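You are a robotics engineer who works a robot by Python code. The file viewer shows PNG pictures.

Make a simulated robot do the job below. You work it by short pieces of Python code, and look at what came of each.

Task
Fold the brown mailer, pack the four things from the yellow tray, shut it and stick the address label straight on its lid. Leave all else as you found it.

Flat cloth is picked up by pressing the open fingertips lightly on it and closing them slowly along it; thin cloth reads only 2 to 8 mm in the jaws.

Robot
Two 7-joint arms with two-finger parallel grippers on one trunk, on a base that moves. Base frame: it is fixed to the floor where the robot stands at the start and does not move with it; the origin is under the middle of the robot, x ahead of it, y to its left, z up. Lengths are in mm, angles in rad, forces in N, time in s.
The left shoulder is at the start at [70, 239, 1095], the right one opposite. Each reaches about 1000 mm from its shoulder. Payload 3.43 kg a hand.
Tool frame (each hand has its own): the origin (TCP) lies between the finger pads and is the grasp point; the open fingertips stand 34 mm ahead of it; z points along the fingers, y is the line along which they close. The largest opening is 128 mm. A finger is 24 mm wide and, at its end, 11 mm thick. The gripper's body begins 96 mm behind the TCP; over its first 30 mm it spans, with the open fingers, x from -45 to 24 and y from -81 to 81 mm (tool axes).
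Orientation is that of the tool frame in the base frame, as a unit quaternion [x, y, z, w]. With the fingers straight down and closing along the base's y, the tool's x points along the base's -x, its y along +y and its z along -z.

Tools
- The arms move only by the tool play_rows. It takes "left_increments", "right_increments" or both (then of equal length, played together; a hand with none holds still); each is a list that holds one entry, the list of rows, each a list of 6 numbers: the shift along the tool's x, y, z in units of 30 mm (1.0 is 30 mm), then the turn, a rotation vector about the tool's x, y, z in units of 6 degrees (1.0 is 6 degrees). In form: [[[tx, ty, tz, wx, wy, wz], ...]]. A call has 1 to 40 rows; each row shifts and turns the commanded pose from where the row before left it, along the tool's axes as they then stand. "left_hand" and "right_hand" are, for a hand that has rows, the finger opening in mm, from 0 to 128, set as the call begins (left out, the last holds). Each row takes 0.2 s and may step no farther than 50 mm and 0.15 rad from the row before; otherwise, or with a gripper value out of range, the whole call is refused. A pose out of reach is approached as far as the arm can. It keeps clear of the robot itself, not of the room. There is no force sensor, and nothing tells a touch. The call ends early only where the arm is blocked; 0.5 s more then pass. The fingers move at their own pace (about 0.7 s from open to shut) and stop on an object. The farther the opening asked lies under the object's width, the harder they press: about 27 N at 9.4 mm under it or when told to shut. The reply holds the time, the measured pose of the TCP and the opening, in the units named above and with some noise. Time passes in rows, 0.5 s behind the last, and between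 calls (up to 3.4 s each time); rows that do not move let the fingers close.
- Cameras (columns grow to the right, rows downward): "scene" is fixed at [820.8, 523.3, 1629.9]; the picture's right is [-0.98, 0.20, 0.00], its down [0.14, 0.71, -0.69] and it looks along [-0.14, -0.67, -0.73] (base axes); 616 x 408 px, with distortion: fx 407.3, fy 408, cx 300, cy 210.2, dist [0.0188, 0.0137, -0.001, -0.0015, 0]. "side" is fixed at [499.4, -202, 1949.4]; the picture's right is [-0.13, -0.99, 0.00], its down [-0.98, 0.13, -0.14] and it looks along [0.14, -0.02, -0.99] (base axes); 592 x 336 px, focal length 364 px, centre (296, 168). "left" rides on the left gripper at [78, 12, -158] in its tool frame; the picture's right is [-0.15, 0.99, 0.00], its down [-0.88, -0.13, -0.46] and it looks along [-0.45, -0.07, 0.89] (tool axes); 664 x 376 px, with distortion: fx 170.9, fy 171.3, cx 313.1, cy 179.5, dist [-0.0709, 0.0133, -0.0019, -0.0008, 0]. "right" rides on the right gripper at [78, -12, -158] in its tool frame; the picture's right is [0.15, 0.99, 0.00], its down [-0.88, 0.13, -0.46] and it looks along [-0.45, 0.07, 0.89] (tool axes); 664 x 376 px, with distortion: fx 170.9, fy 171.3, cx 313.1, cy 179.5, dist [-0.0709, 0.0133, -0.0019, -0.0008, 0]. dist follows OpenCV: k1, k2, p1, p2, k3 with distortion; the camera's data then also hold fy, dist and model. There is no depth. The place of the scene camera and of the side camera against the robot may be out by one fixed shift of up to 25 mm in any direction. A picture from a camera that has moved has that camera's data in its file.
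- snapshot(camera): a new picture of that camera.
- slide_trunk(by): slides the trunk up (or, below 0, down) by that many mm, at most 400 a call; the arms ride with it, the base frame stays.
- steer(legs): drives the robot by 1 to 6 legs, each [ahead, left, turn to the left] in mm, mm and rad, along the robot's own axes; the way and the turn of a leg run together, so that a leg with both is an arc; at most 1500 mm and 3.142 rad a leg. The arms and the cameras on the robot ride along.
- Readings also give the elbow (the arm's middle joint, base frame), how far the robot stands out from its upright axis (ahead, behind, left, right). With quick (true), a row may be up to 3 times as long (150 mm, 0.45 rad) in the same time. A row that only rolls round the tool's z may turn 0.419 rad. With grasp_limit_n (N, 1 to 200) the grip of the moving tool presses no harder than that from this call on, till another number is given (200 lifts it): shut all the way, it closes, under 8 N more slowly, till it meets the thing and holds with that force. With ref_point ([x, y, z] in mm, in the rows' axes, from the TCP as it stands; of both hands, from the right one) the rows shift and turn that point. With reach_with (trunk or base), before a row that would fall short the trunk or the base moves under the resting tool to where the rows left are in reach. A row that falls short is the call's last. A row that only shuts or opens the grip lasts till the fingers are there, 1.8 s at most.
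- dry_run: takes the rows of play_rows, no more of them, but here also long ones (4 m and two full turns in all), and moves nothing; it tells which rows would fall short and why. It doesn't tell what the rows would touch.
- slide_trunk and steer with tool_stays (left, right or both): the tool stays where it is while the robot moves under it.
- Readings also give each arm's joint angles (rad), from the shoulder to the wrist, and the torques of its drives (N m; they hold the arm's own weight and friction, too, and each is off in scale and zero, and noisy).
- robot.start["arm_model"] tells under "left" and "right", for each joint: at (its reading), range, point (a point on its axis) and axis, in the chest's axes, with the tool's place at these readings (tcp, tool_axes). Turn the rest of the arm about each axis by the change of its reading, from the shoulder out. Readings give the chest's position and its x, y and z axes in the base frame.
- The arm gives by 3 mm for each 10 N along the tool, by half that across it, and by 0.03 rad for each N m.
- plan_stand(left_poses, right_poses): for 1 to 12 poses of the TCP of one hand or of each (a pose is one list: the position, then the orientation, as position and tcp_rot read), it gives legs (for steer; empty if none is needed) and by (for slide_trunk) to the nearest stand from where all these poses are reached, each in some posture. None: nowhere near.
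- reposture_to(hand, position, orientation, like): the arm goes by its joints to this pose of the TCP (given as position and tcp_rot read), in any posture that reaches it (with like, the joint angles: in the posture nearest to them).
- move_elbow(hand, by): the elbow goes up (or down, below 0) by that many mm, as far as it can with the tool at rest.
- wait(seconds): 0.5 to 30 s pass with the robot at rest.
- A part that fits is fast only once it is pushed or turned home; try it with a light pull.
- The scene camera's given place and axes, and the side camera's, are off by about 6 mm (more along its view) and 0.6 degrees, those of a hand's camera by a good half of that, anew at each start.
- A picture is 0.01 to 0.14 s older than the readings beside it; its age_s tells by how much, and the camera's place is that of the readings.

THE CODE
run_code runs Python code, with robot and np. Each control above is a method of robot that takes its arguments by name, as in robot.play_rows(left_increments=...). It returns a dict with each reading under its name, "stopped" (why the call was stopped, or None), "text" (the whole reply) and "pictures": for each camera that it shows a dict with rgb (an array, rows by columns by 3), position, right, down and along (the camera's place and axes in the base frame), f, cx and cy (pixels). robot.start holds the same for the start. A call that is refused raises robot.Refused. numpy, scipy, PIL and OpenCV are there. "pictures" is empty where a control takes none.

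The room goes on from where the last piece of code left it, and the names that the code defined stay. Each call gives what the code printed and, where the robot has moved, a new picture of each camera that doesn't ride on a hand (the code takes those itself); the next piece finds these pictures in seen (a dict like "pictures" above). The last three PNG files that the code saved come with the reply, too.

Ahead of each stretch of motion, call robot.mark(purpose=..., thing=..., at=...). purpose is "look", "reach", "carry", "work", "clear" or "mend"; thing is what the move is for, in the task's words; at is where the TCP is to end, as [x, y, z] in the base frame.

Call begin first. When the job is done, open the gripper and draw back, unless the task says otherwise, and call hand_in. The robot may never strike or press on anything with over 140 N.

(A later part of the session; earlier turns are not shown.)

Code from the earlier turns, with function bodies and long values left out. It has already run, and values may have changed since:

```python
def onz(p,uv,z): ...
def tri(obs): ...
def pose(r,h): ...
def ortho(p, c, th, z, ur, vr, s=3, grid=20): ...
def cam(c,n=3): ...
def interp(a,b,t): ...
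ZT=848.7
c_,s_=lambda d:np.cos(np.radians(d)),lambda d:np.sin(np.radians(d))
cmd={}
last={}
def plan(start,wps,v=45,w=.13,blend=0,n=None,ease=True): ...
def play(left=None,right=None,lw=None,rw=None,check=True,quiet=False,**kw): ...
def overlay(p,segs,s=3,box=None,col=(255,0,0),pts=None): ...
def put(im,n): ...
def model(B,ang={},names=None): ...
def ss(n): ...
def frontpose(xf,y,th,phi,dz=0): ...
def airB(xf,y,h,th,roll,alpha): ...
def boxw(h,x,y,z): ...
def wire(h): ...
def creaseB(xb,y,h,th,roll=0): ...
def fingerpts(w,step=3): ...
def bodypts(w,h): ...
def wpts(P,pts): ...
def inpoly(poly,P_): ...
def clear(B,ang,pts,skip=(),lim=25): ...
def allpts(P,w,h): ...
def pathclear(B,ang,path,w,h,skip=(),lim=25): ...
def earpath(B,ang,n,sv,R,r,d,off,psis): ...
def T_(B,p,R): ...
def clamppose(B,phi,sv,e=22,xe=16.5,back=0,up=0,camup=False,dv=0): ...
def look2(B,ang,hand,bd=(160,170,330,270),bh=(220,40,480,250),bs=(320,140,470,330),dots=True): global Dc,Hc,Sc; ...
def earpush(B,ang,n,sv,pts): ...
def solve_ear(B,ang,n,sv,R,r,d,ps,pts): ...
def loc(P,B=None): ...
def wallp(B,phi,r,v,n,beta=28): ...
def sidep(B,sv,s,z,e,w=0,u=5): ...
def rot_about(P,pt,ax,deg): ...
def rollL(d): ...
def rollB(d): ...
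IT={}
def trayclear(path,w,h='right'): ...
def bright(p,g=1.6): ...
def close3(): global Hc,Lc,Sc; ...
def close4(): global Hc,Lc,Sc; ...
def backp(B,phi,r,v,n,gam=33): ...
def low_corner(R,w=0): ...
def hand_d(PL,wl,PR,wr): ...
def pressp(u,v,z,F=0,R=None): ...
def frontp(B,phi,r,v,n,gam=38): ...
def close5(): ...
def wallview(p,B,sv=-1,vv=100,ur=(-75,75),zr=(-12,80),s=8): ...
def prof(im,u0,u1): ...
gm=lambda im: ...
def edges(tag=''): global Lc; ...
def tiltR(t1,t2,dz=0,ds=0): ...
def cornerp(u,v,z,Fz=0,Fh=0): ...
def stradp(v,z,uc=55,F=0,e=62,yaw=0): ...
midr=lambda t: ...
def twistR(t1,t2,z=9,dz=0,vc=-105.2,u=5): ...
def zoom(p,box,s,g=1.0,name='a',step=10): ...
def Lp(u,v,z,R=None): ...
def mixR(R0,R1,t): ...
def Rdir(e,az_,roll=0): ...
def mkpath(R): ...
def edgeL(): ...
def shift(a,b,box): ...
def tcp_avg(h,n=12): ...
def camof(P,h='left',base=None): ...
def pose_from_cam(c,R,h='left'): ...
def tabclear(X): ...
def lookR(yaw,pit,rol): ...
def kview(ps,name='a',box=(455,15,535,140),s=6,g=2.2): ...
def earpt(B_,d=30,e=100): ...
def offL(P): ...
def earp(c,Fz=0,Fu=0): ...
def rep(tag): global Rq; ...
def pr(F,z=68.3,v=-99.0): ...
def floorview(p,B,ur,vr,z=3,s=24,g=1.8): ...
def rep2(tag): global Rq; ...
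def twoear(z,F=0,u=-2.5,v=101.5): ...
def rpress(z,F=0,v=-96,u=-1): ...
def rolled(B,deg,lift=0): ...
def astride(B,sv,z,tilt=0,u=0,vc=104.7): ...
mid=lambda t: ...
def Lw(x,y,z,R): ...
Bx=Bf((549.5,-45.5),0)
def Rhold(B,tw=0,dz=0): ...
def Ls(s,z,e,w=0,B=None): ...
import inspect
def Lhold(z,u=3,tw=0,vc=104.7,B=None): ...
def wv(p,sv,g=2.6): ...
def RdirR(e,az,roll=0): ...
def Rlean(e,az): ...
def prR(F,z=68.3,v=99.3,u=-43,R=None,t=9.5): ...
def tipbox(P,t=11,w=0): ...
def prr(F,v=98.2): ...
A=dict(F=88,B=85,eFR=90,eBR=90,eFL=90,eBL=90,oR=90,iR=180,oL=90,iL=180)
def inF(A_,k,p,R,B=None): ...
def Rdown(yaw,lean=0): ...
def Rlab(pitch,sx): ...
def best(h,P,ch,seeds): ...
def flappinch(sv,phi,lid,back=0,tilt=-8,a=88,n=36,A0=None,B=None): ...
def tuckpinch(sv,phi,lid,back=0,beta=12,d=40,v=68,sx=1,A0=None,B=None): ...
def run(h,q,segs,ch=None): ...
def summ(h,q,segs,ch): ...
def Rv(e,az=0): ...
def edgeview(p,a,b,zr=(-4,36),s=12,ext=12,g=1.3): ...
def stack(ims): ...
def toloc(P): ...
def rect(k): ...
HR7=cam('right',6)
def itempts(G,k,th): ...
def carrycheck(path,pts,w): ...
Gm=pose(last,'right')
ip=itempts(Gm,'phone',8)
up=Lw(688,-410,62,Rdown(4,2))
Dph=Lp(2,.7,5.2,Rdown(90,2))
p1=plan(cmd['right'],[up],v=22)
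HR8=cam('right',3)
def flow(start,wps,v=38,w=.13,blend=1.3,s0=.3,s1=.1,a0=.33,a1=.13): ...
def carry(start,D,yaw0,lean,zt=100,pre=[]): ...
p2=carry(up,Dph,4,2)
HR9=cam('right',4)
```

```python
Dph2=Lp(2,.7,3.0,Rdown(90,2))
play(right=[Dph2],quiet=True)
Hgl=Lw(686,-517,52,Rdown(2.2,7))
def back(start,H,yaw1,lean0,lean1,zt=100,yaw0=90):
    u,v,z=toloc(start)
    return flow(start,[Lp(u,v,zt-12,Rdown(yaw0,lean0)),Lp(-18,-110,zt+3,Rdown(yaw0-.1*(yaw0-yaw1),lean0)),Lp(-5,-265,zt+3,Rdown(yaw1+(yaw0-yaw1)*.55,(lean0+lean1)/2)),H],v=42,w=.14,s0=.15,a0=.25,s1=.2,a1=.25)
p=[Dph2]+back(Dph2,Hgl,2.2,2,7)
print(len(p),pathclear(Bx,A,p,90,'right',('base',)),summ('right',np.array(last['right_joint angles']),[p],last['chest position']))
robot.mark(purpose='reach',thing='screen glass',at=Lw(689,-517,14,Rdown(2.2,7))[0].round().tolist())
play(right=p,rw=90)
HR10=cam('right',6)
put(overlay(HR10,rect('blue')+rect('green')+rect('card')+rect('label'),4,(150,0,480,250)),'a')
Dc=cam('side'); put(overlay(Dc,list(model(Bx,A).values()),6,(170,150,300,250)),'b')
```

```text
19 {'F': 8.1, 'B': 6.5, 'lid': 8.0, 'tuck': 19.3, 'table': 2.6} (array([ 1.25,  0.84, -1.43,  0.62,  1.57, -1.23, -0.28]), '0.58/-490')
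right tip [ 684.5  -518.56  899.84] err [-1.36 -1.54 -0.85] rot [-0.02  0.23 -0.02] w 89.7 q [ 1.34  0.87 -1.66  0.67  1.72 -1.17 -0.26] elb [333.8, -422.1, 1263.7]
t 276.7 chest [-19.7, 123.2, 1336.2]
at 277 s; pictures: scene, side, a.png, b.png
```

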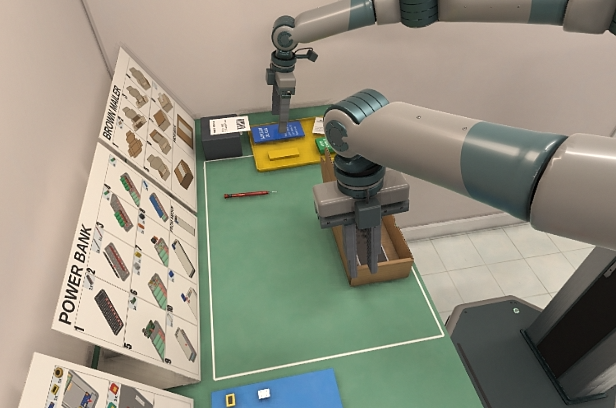

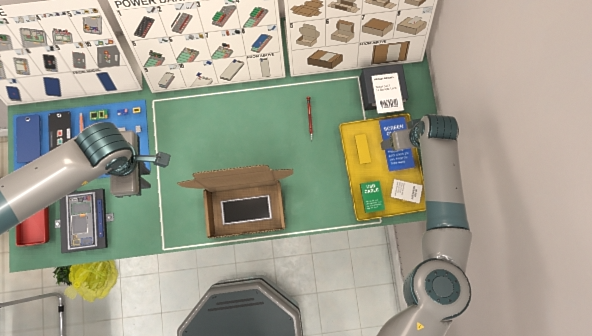

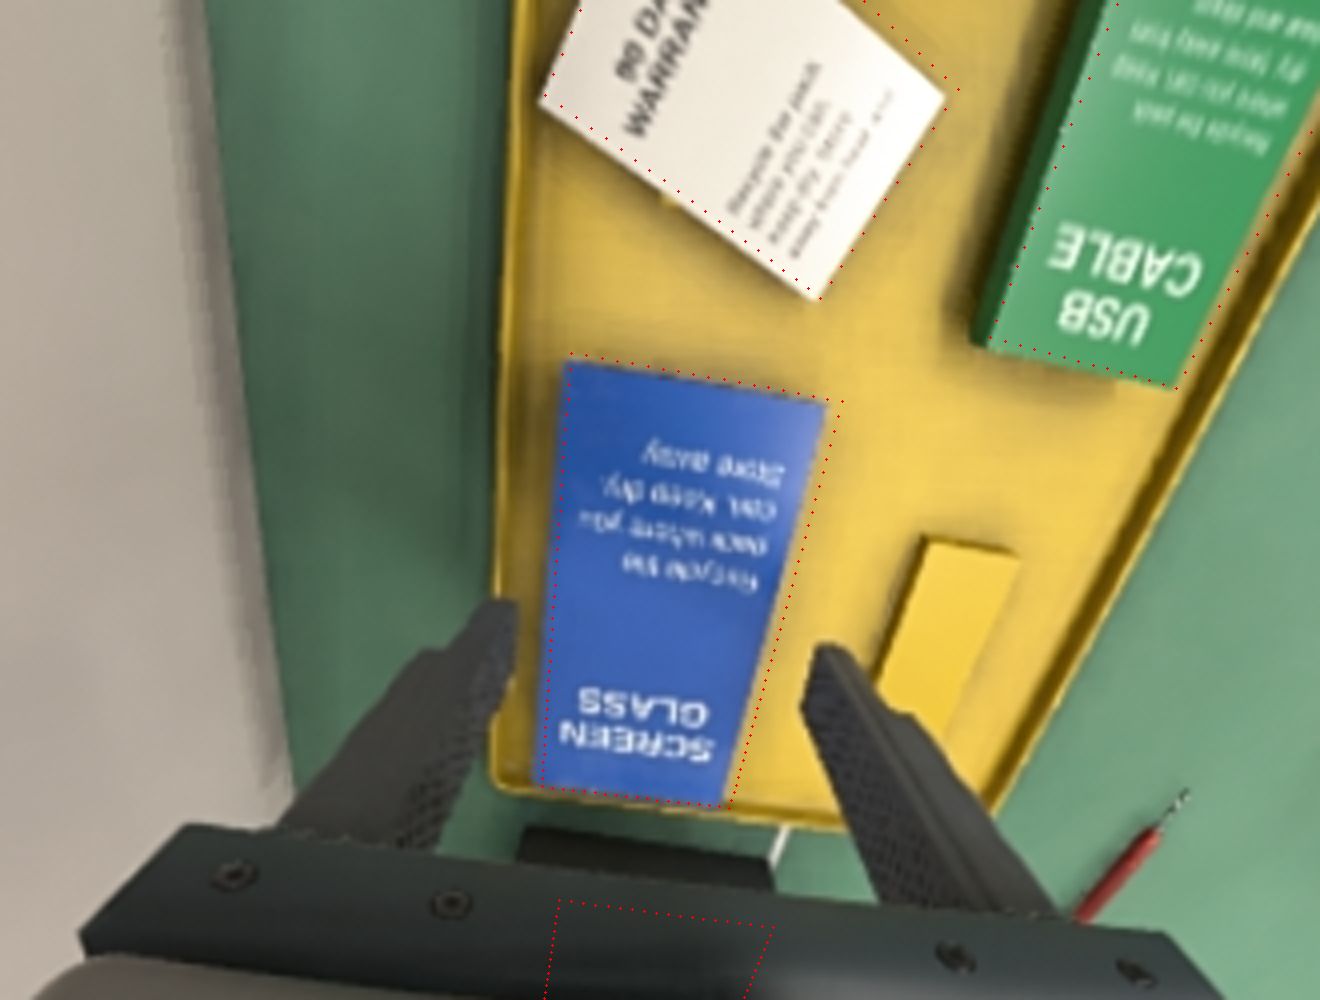

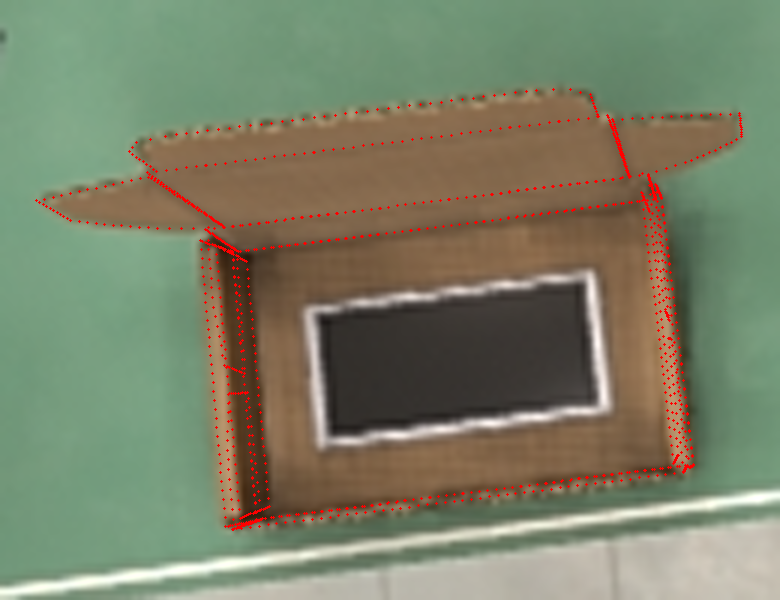

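```python
def unz(pts,x0,y0,s): return np.array([[x0+x/s-.5,y0+y/s-.5] for x,y in pts])
C=np.array([onz(HR10,uv,ZT+20) for uv in unz([(828,402),(720,806),(531,786),(564,360)],150,0,4)]).reshape(-1,3); print(np.round(C,1),C.mean(0))
print(np.round([onz(HR10,uv,ZT+13.5) for uv in unz([(503,560),(510,400),(496,560)],150,0,4)],1))
Cc=np.array([onz(HR10,uv,ZT+16) for uv in unz([(945,98),(817,302),(537,103)],150,0,4)]).reshape(-1,3); print(np.round(Cc,1))
print(np.round([onz(HR10,uv,ZT+15) for uv in unz([(665,208),(925,535),(1021,552)],150,0,4)],1))
print(np.round([onz(Dc,uv,ZT+11) for uv in unz([(304,306),(596,268),(611,412),(320,450)],170,150,6)],1).reshape(-1,3)-Bx[0])
```

```text
[[ 609.9 -484.6  868.7]
 [ 766.7 -479.4  868.7]
 [ 771.5 -557.7  868.7]
 [ 613.4 -562.   868.7]] [ 690.36 -520.93  868.7 ]
[[[ 679.5 -576.2  862.2]]

 [[ 628.1 -577.6  862.2]]

 [[ 679.9 -578.5  862.2]]]
[[ 535.8 -476.5  864.7]
 [ 585.7 -494.7  864.7]
 [ 556.2 -576.2  864.7]]
[[[ 572.2 -540.6  863.7]]

 [[ 643.2 -438.9  863.7]]

 [[ 642.1 -404.2  863.7]]]
[[ 34.6  73.5  11. ]
 [ 35.3 -72.3  11. ]
 [-36.  -71.6  11. ]
 [-36.7  72.4  11. ]]
at 277 s; pictures: none, as the robot has not moved
```

```python
Ggl=Lw(690.5,-518.6,13.2,Rdown(2.0,7))
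play(right=flow(cmd['right'],[Ggl],v=18,s1=.15,a1=.3),rw=86)
play(right=[Ggl],rw=0,grasp_limit_n=12)
Gm=pose(last,'right'); HR11=cam('right',4); zoom(HR11,(230,60,400,230),6,1.1,'a')
print(last['right_width'])
```

```text
right tip [ 687.71 -520.35  861.76] err [-2.86 -1.76 -0.15] rot [-0.02 -0.11  0.29] w 85.5 q [ 1.26  0.79 -1.62  0.51  1.74 -1.13 -0.35] elb [351.0, -393.2, 1236.4]
t 278.8 chest [-19.9, 123.1, 1336.2]
right tip [ 688.07 -518.72  861.95] err [-2.36 -0.26  0.05] rot [0.21 0.12 0.19] w 77.7 q [ 1.26  0.78 -1.61  0.5   1.75 -1.14 -0.36] elb [353.6, -394.8, 1236.2]
t 279.7 chest [-19.8, 123.3, 1336.2]
77.7
at 280 s; pictures: scene, side, a.png
```

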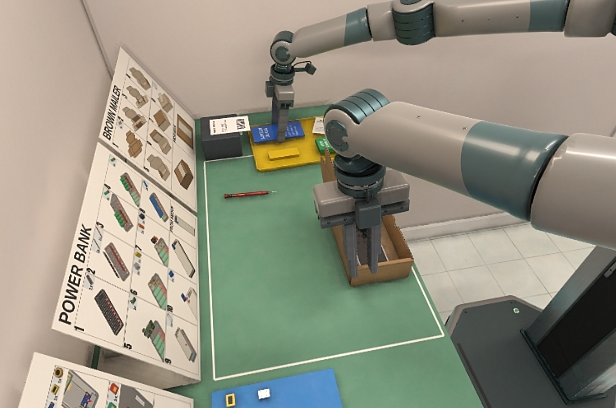

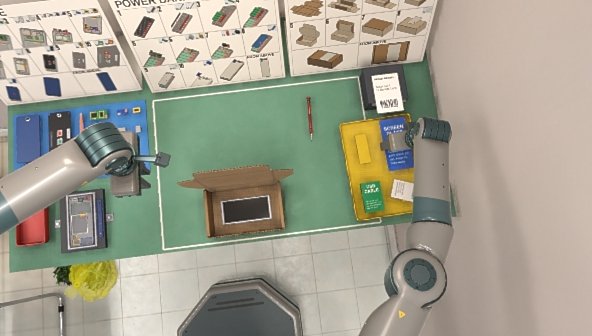

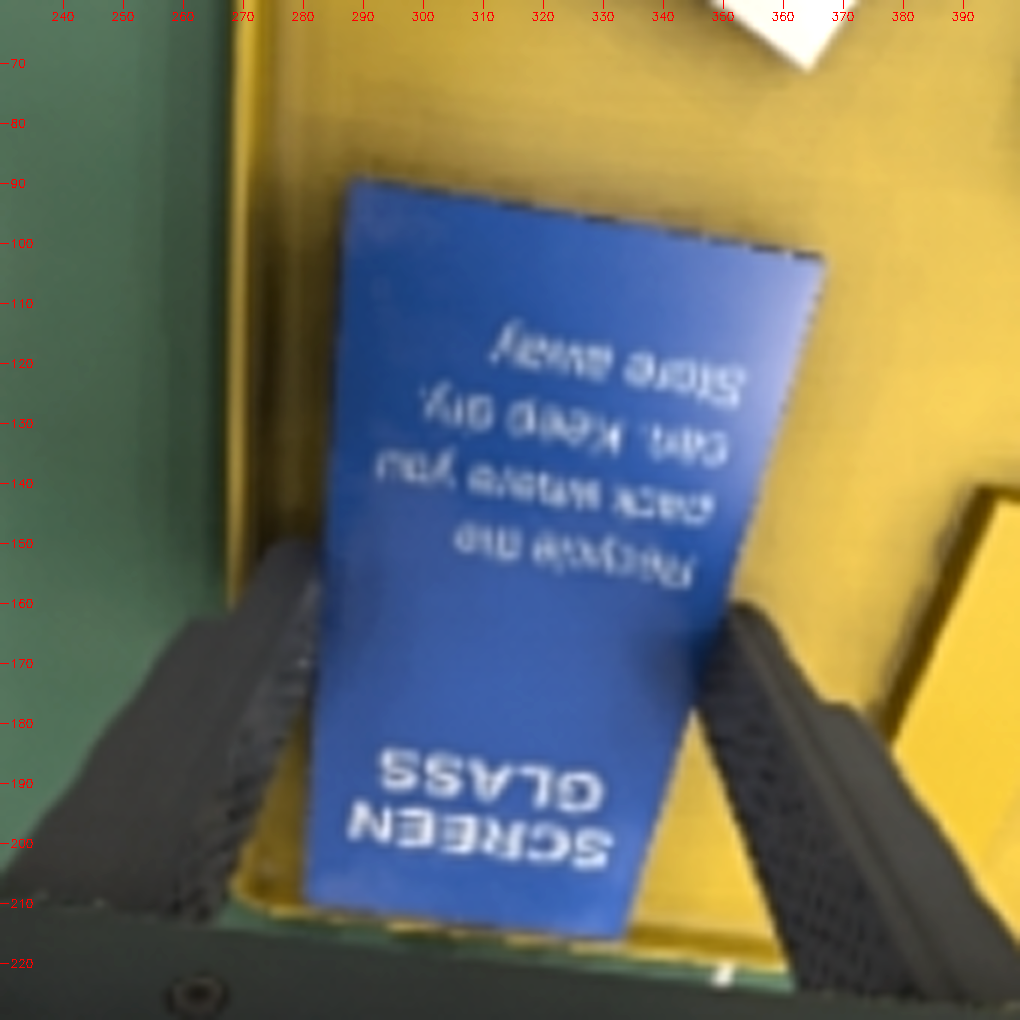

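```python
ig=itempts(Gm,'blue',5)
Dgl=Lp(.8,-1.5,9.0,Rdown(90,7))
p=carry(cmd['right'],Dgl,2,7,pre=[Lw(680,-516,42,Rdown(2,7)),Lw(640,-480,82,Rdown(10,7))])
lab=np.array([[x,y,ZT+74] for x in (774,790) for y in np.linspace(-540,-458,9)])
print(len(p),carrycheck(p,ig,78),min(np.linalg.norm(wpts(P,ig)[:,None]-lab[None],axis=2).min() for P in p),summ('right',np.array(last['right_joint angles']),[p],last['chest position']))
robot.mark(purpose='carry',thing='screen glass',at=Dgl[0].round().tolist())
play(right=p)
HR12=cam('right',4); zoom(HR12,(200,30,440,240),5,1.3,'a')
```

```text
23 {'table': 7.5, 'dR': 21.5, 'F': 13.1, 'lid': 15.2, 'tuck': 21.7, 'eFR': 25.1, 'B': 14.1, 'eBR': 24.6, 'iL': 23.3, 'oR': 27.6, 'iR': 20.6, 'eFL': 27.4, 'eBL': 27.3} 26.109293698384747 (array([ 1.17,  0.68, -1.57,  1.74,  1.28, -1.27, -0.49]), '0.54/-497')
right tip [547.79 -46.27 859.15] err [-2.5   0.74  1.45] rot [-0.02 -0.01  0.24] w 77.7 q [ 1.34  0.67 -1.8   1.77  1.36 -1.13 -0.43] elb [388.2, -355.1, 1248.1]
t 284.8 chest [-20.4, 124.1, 1335.5]
at 285 s; pictures: scene, side, a.png
```

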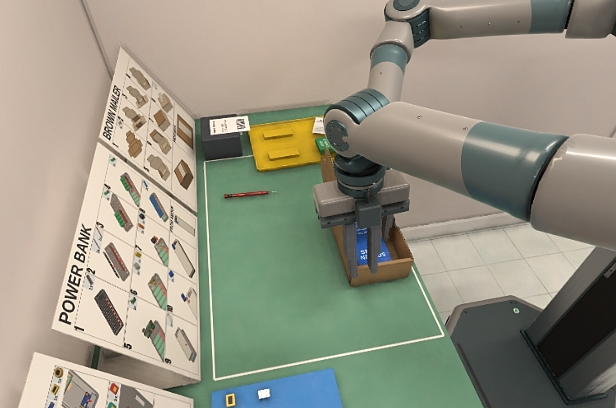

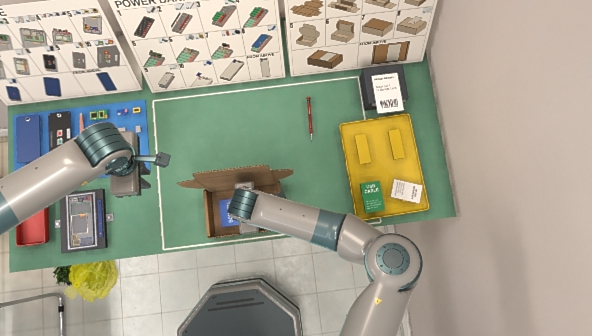

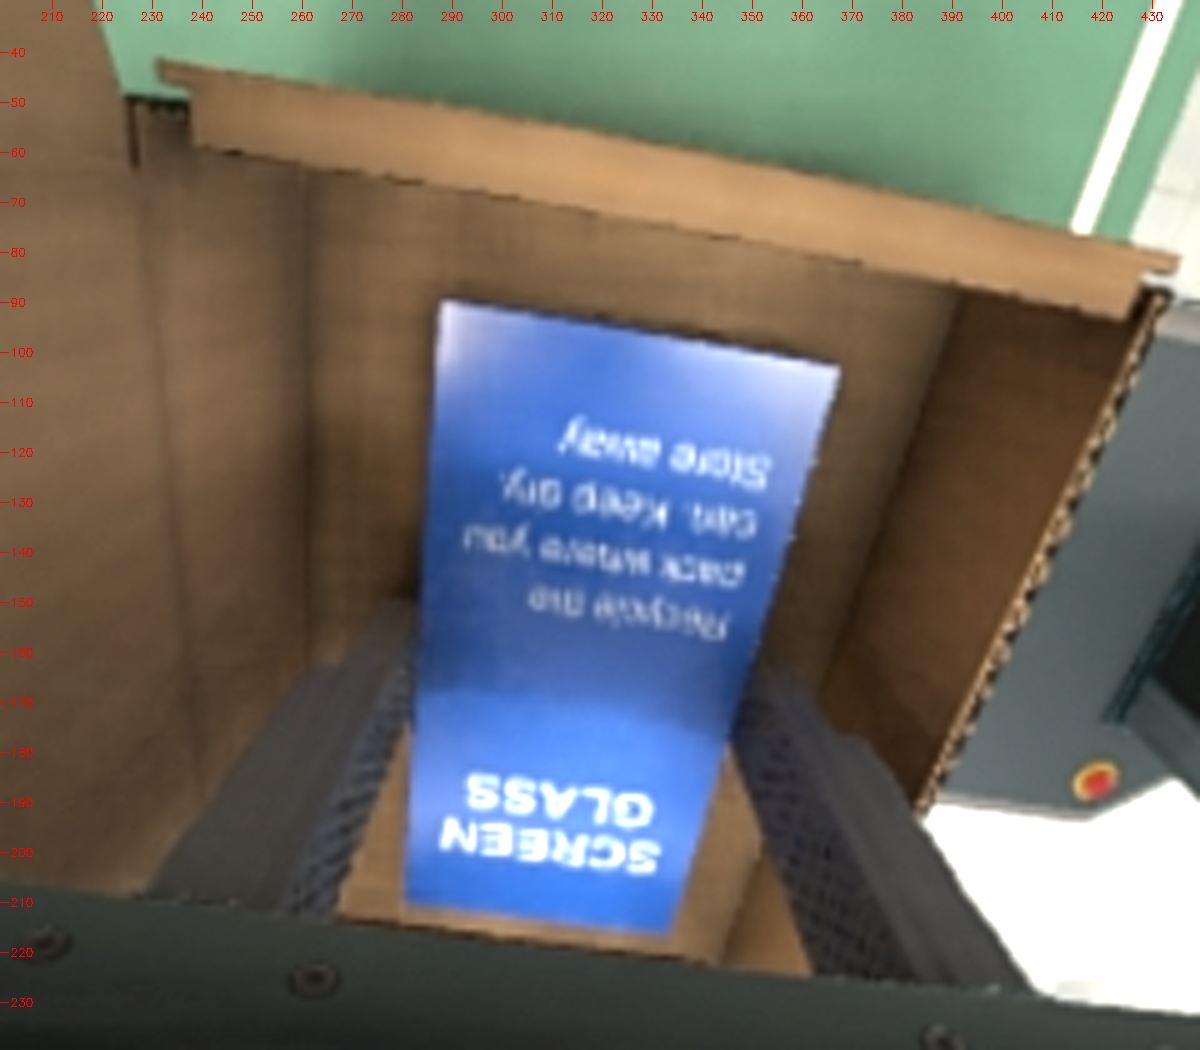

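```python
Hgr=Lw(540.5,-418,56,Rdown(.6,0))
p=[cmd['right']]+back(cmd['right'],Hgr,.6,7,0)
print(len(p),pathclear(Bx,A,p,87,'right',('base',)),summ('right',np.array(last['right_joint angles']),[p],last['chest position']))
robot.mark(purpose='reach',thing='USB cable box',at=Lw(540.5,-419,19,Rdown(.6,0))[0].round().tolist())
play(right=p,rw=87)
HR13=cam('right',6)
put(overlay(HR13,rect('green')+rect('card'),5,(180,70,420,240)),'a')
Dc=cam('side'); put(overlay(Dc,list(model(Bx,A).values()),6,(170,150,300,250)),'b')
```

```text
19 {'F': 8.6, 'B': 9.6, 'lid': 10.7, 'tuck': 21.5, 'table': 7.5} (array([ 1.21,  1.18, -1.51,  1.52,  1.45, -1.29,  0.34]), '0.61/-497')
right tip [ 540.17 -418.93  904.8 ] err [-0.4 -1.   0.1] rot [ 0.12 -0.11  0.2 ] w 87.3 q [ 1.41  1.19 -1.77  1.54  1.51 -1.21  0.35] elb [230.6, -497.8, 1297.9]
t 290.1 chest [-20.2, 123.1, 1335.2]
at 290 s; pictures: scene, side, a.png, b.png
```

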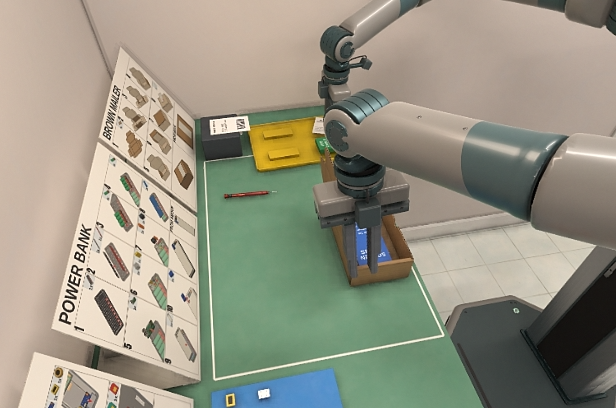

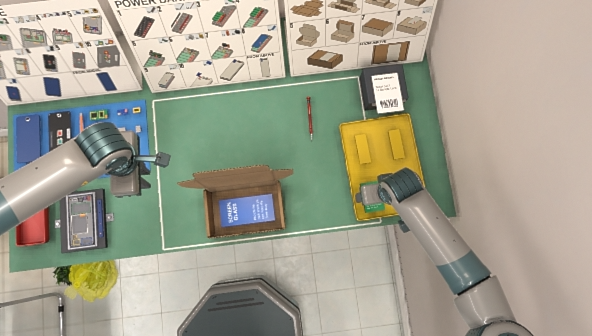

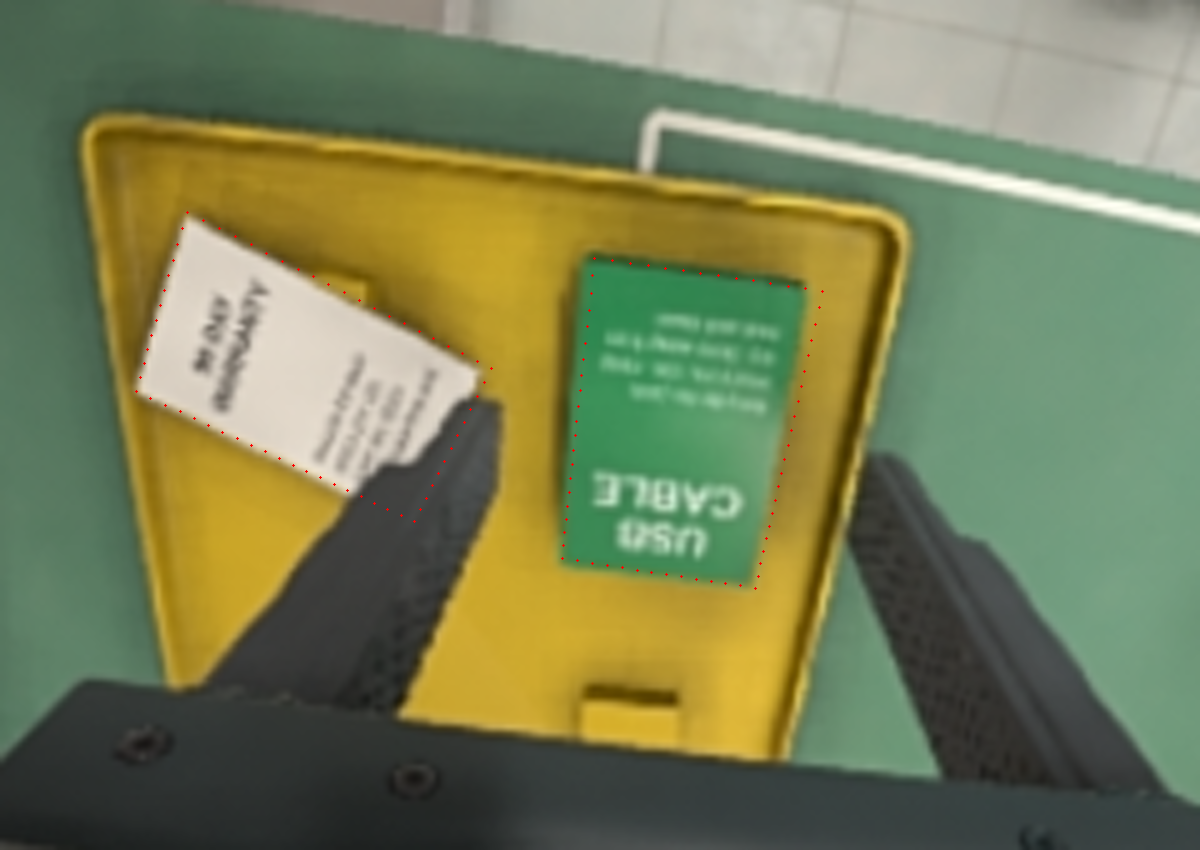

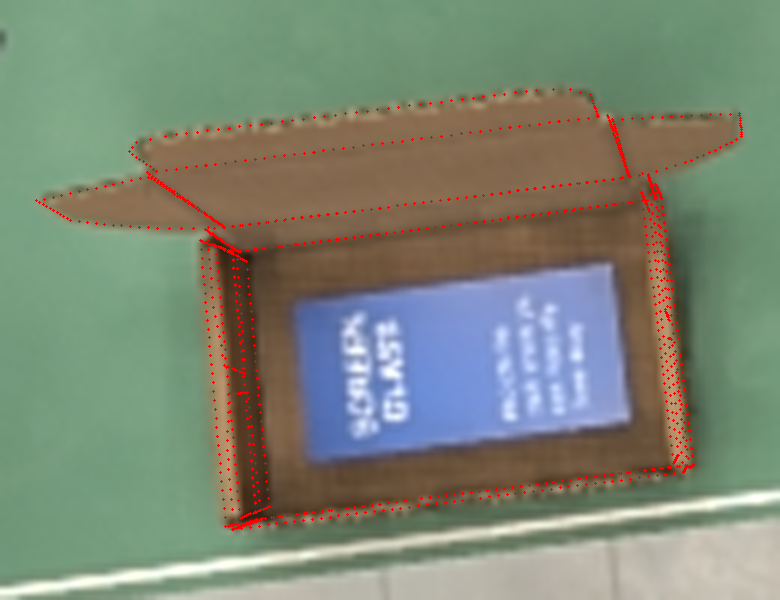

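```python
Ggr=Lw(541.3,-419.5,18.3,Rdown(1.0,0))
play(right=flow(cmd['right'],[Ggr],v=18,s1=.15,a1=.3),rw=70)
play(right=[Ggr],rw=0,grasp_limit_n=12)
Gm=pose(last,'right'); HR14=cam('right',6); zoom(HR14,(170,80,400,215),6,1.1,'a')
print(last['right_width'])
if 50<last['right_width']<62:
    ie=itempts(Gm,'green',13)
    Dgr=Lp(0,37,18.6,Rdown(0,0))
    p=flow(cmd['right'],[Lw(541,-410,75,Rdown(1,0)),Lp(-10,-230,102,Rdown(0,0)),Lp(-10,-60,100,Rdown(0,0)),Lp(-1,34,85,Rdown(0,0)),Dgr],v=40,s1=.05,a1=.12)
    cc=carrycheck(p,ie,56); hd=min(hand_d(pose(last,'left'),22,P,70)[0] for P in p); print(len(p),cc,hd)
    if min(cc.values())>8 and hd>15:
        robot.mark(purpose='carry',thing='USB cable box',at=Dgr[0].round().tolist())
        play(right=p)
        HR15=cam('right',4); zoom(HR15,(180,50,440,240),5,1.3,'b')
```

```text
right tip [ 541.6 -420.9  866.6] err [ 0.3 -1.4 -0.4] rot [-0.    0.    0.26] w 71.3 q [ 1.38  1.15 -1.83  1.49  1.51 -1.13  0.34] elb [242.3, -492.9, 1284.7]
t 291.5 chest [-21.1, 121.3, 1333.2]
right tip [ 541.   -419.63  866.9 ] err [-0.5 -0.2 -0.1] rot [ 0.12 -0.34  0.38] w 56.8 q [ 1.37  1.16 -1.82  1.5   1.51 -1.13  0.34] elb [238.1, -492.7, 1285.7]
t 292.9 chest [-20.9, 121.4, 1333.2]
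56.8
18 {'F': 22.8, 'B': 23.7, 'lid': 29.1, 'iL': 19.5, 'oL': 26.5, 'table': 15.2, 'eFL': 25.9, 'eBL': 25.4} 54.9
right tip [549.77  -8.76 868.4 ] err [ 0.2 -0.4  1.1] rot [ 0.23 -0.11  0.23] w 56.8 q [ 1.35  0.54 -1.79  1.75  1.31 -1.28  1.27] elb [414.2, -304.4, 1245.1]
t 296.7 chest [-20.3, 123.3, 1335.7]
at 297 s; pictures: scene, side, a.png, b.png
```

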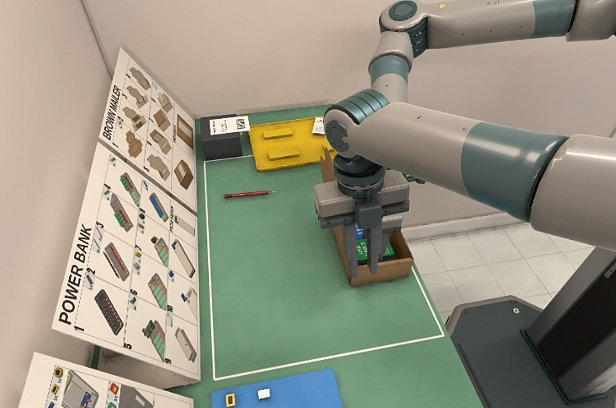

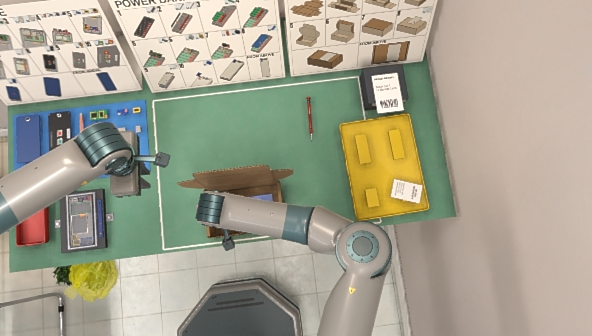

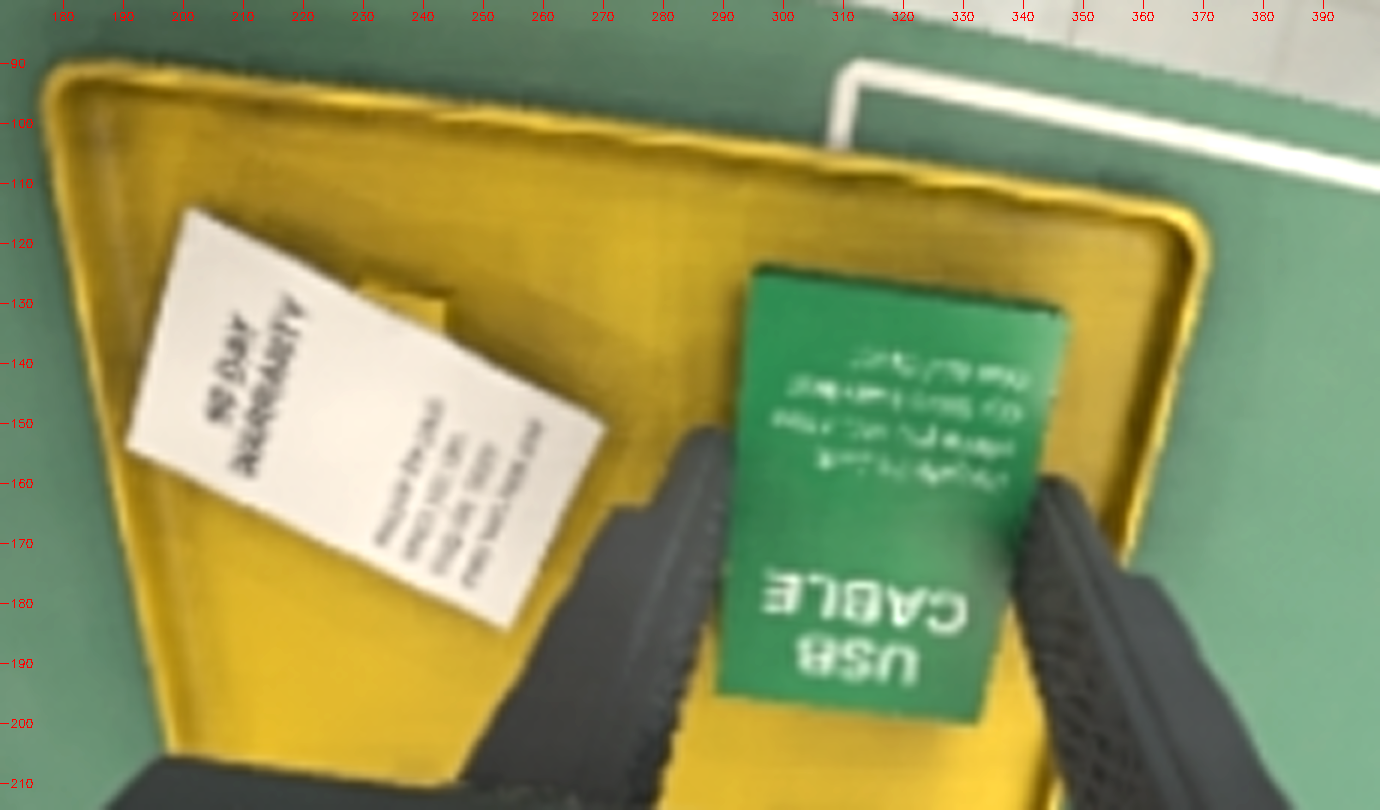

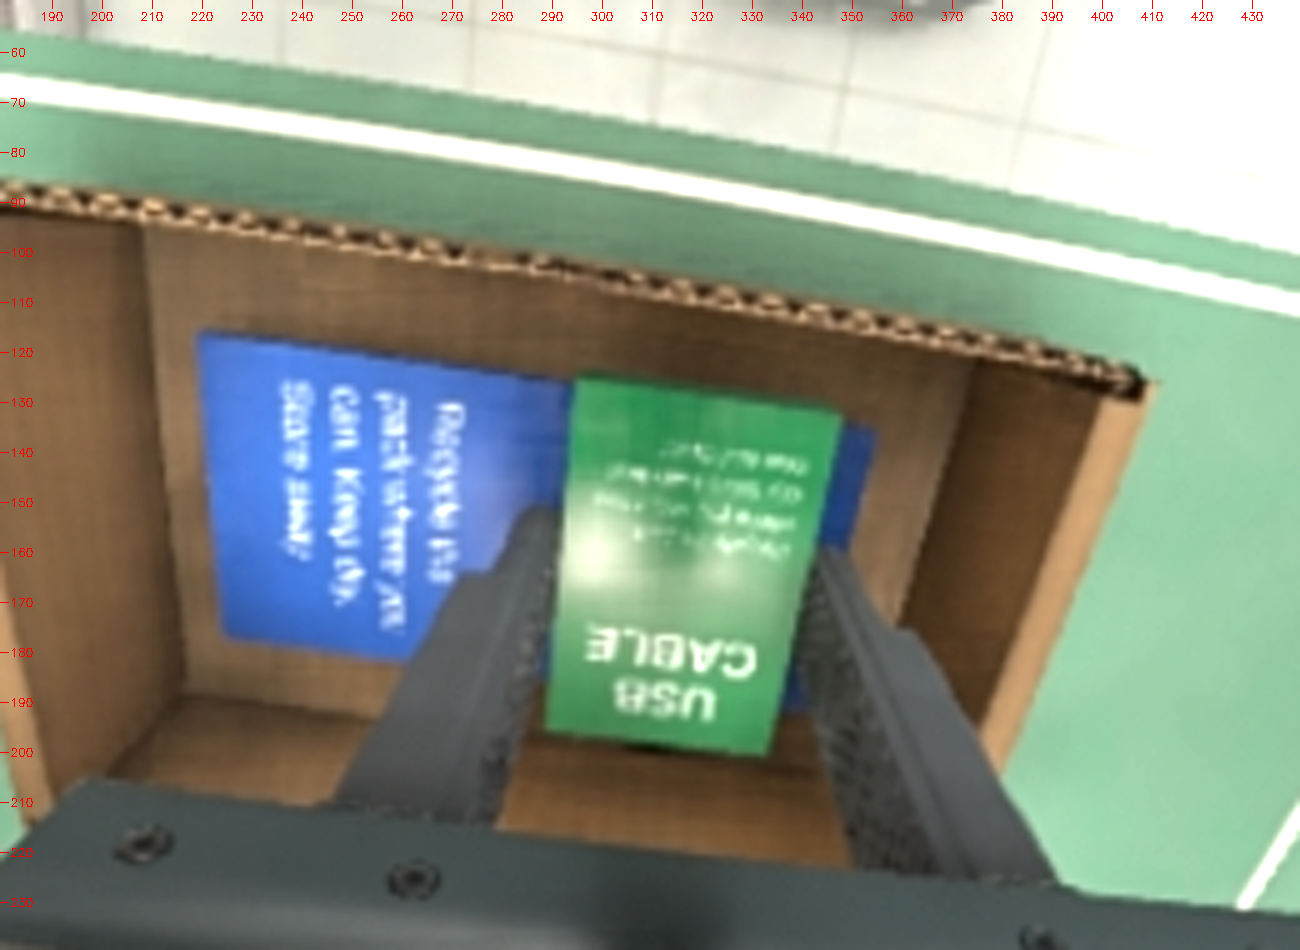

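```python
cc=onz(HR14,unz([(607,428),(509,632),(123,445),(187,206)],170,80,6),ZT+16); print(np.round(cc,1),cc.mean(0))
print('pad',np.round(onz(HR14,unz([(446,300),(360,284),(445,335)],170,80,6),ZT+15),1))
print('rim',np.round(onz(HR14,unz([(100,380),(75,250),(130,550),(300,98),(500,118)],170,80,6),ZT+13.5),1))
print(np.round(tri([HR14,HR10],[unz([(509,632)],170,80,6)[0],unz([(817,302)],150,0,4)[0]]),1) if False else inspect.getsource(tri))
im=ortho(HR14,np.array([544,-524.]),0,ZT+15.5,(-75,75),(-75,75),s=7,grid=0); im2=ortho(HR10,np.array([544,-524.]),0,ZT+15.5,(-75,75),(-75,75),s=7,grid=0)
put(np.hstack([im,im2])[:, :],'a')
```

```text
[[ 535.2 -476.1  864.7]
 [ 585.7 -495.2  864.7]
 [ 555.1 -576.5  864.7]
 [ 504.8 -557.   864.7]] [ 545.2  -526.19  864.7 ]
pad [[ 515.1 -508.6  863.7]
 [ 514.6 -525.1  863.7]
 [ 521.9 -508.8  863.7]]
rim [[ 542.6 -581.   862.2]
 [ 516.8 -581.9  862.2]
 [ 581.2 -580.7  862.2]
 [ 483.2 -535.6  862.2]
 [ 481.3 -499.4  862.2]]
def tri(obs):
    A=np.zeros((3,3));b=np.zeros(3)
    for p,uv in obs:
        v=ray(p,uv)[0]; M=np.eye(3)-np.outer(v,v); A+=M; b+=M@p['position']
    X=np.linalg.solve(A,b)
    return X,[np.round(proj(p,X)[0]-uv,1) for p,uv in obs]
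at 297 s; pictures: none, as the robot has not moved
```

```python
im=ortho(HR14,np.array([544,-524.]),0,ZT+15.5,(-70,70),(-70,70),s=5,grid=0); im2=ortho(HR10,np.array([544,-524.]),0,ZT+15.5,(-70,70),(-70,70),s=5,grid=0)
print(im.shape); put(np.hstack([im,im2]),'b')
```

```text
(700, 700, 3)
at 297 s; pictures: b.png
```

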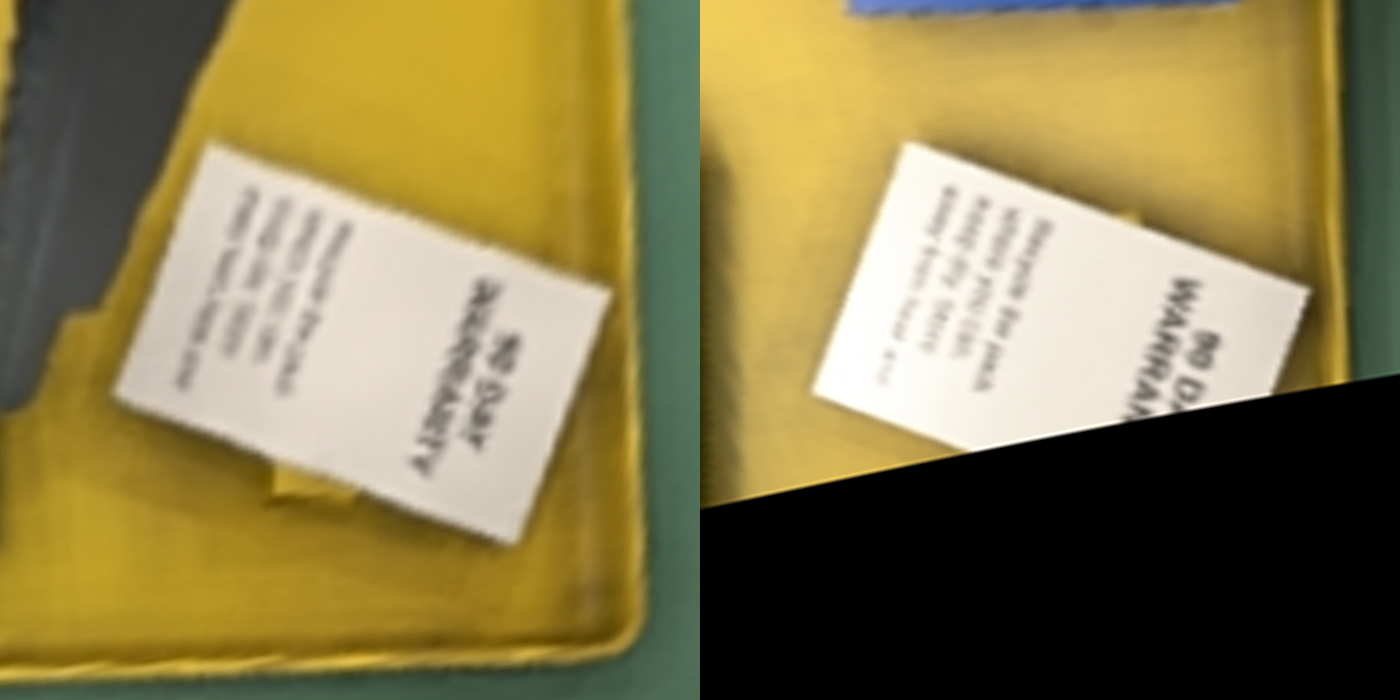

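```python
e_=np.array([c_(69.4),s_(69.4)]); gc=np.array([545.2,-526.2])+25.5*e_
Hca=Lw(gc[0],gc[1]+.7,44,Rdown(69.4,0))
st=cmd['right']
p=[st]+flow(st,[Lp(-1,35,86,Rdown(0,0)),Lp(-12,-80,102,Rdown(12,0)),Lp(-10,-270,102,Rdown(42,0)),Lw(gc[0],gc[1]+15,75,Rdown(67,0)),Hca],v=44,w=.14,s0=.15,a0=.25,s1=.2,a1=.25)
print(len(p),pathclear(Bx,A,p,68,'right',('base',)),summ('right',np.array(last['right_joint angles']),[p],last['chest position']),allpts(Hca,68,'right')[:,1].min())
robot.mark(purpose='reach',thing='warranty card',at=Lw(gc[0],gc[1],12,Rdown(69.4,0))[0].round().tolist())
play(right=p,rw=68)
HR16=cam('right',6)
IT['card']=cc.tolist()
G0=Lw(gc[0],gc[1],15.5,Rdown(69.4,0))
put(overlay(HR16,rect('card')+[wpts(G0,np.array([[-12,s*34,34],[12,s*34,34],[12,s*45,34],[-12,s*45,34],[-12,s*34,34]],float)) for s in (1,-1)],7,(240,70,400,210)),'a')
Dc=cam('side'); put(overlay(Dc,list(model(Bx,A).values()),6,(170,150,300,250)),'b')
```

```text
17 {'eFL': 20.6, 'eBL': 20.0, 'oL': 20.5, 'iL': 13.5, 'table': 18.6} (array([ 1.25,  1.16, -1.59,  1.24,  1.55, -1.23, -1.13]), '0.61/-500') -605.4398432162899
right tip [ 553.89 -502.78  892.3 ] err [-0.17 -1.07 -0.4 ] rot [-0.13  0.19  0.08] w 68.0 q [ 1.38  1.17 -1.78  1.26  1.61 -1.18 -1.12] elb [234.7, -493.3, 1294.1]
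t 300.9 chest [-20.3, 123.9, 1336.0]
at 301 s; pictures: scene, side, a.png, b.png
```

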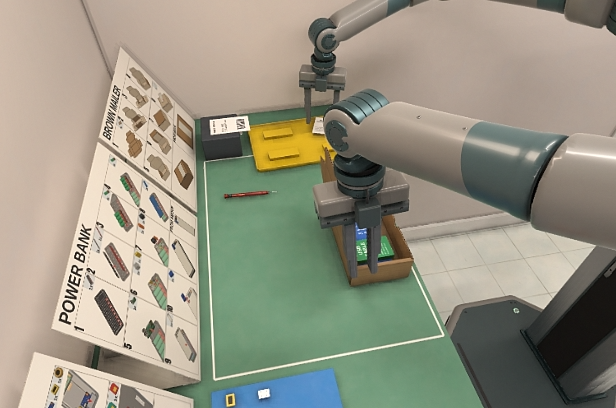

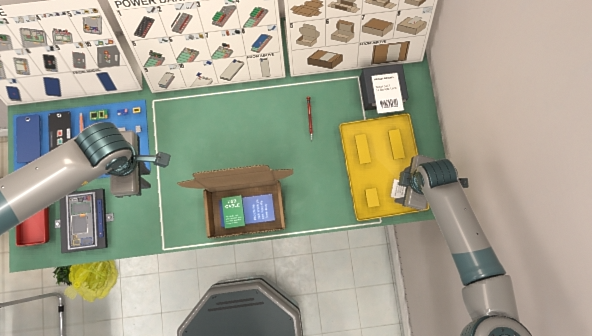

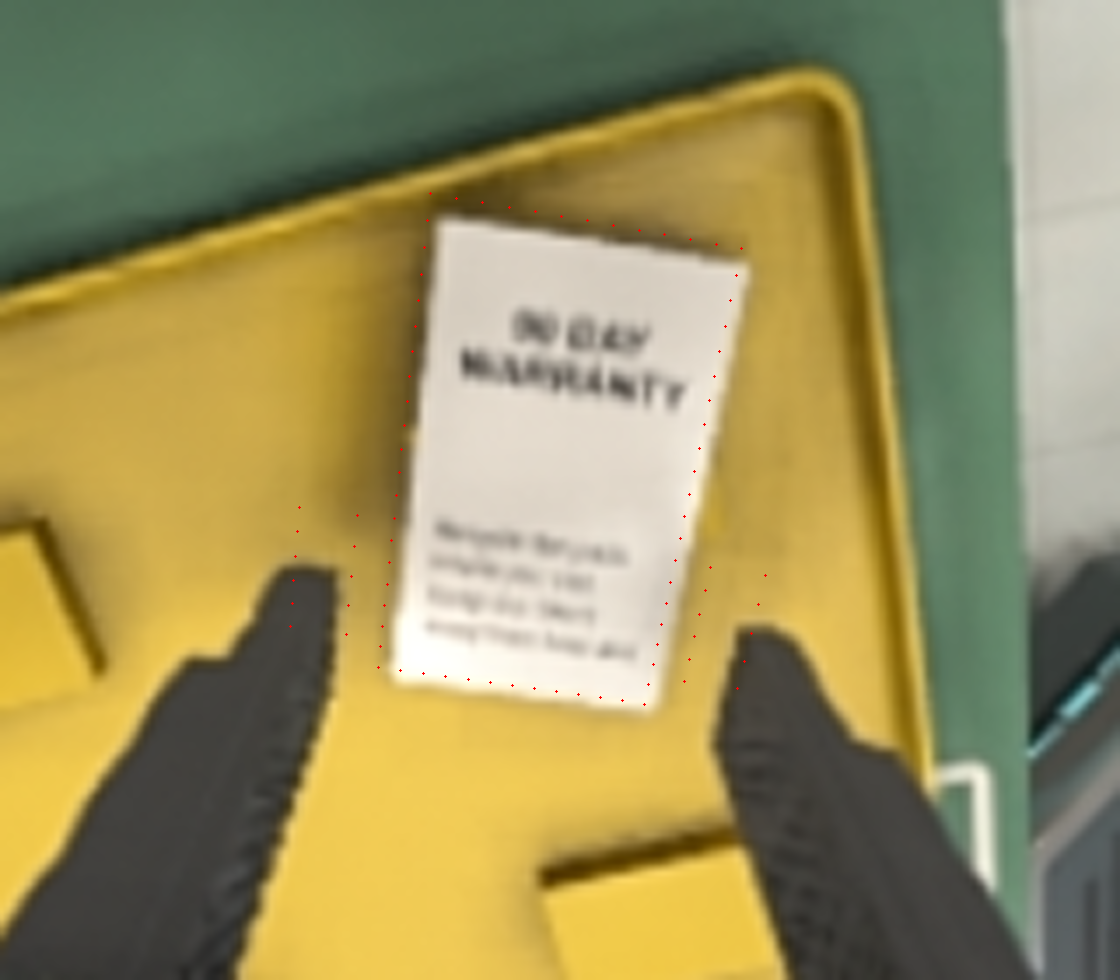

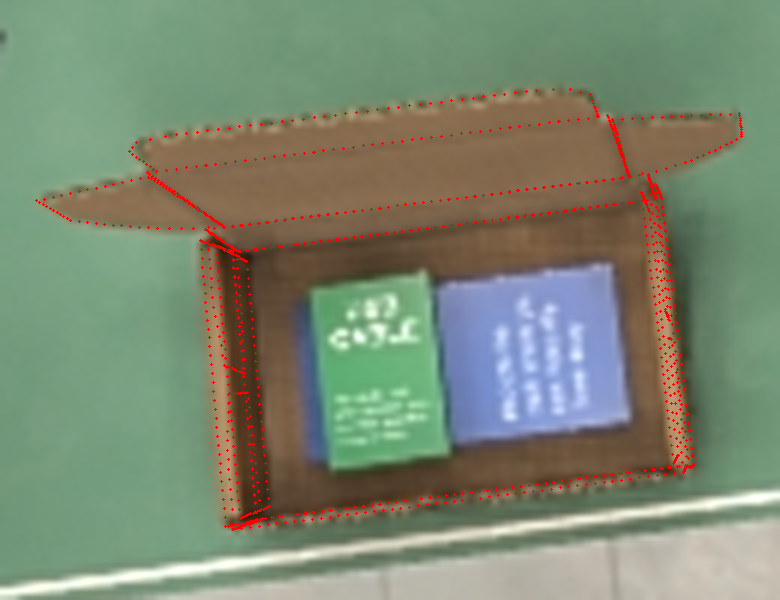

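```python
n_=np.array([e_[1],-e_[0]]); g2=gc+2.5*e_-1.3*n_+[0,.7]
Gca=Lw(g2[0],g2[1],11.6,Rdown(69.4,0))
play(right=flow(cmd['right'],[Gca],v=16,s1=.15,a1=.3),rw=68)
play(right=[Gca],rw=0,grasp_limit_n=6)
Gm=pose(last,'right'); HR17=cam('right',6); zoom(HR17,(240,60,400,200),7,1.0,'a')
```

```text
right tip [ 554.93 -500.13  860.  ] err [ 1.17 -1.17 -0.3 ] rot [-0.22  0.12  0.08] w 68.0 q [ 1.33  1.14 -1.8   1.23  1.62 -1.11 -1.12] elb [242.2, -490.0, 1278.3]
t 302.0 chest [-20.4, 122.6, 1337.6]
right tip [ 555.31 -499.48  860.  ] err [ 1.57 -0.67 -0.3 ] rot [ 0.03  0.16 -0.02] w 53.8 q [ 1.33  1.14 -1.8   1.22  1.63 -1.11 -1.13] elb [242.5, -491.2, 1279.7]
t 303.4 chest [-20.4, 122.7, 1337.6]
at 303 s; pictures: scene, side, a.png
```

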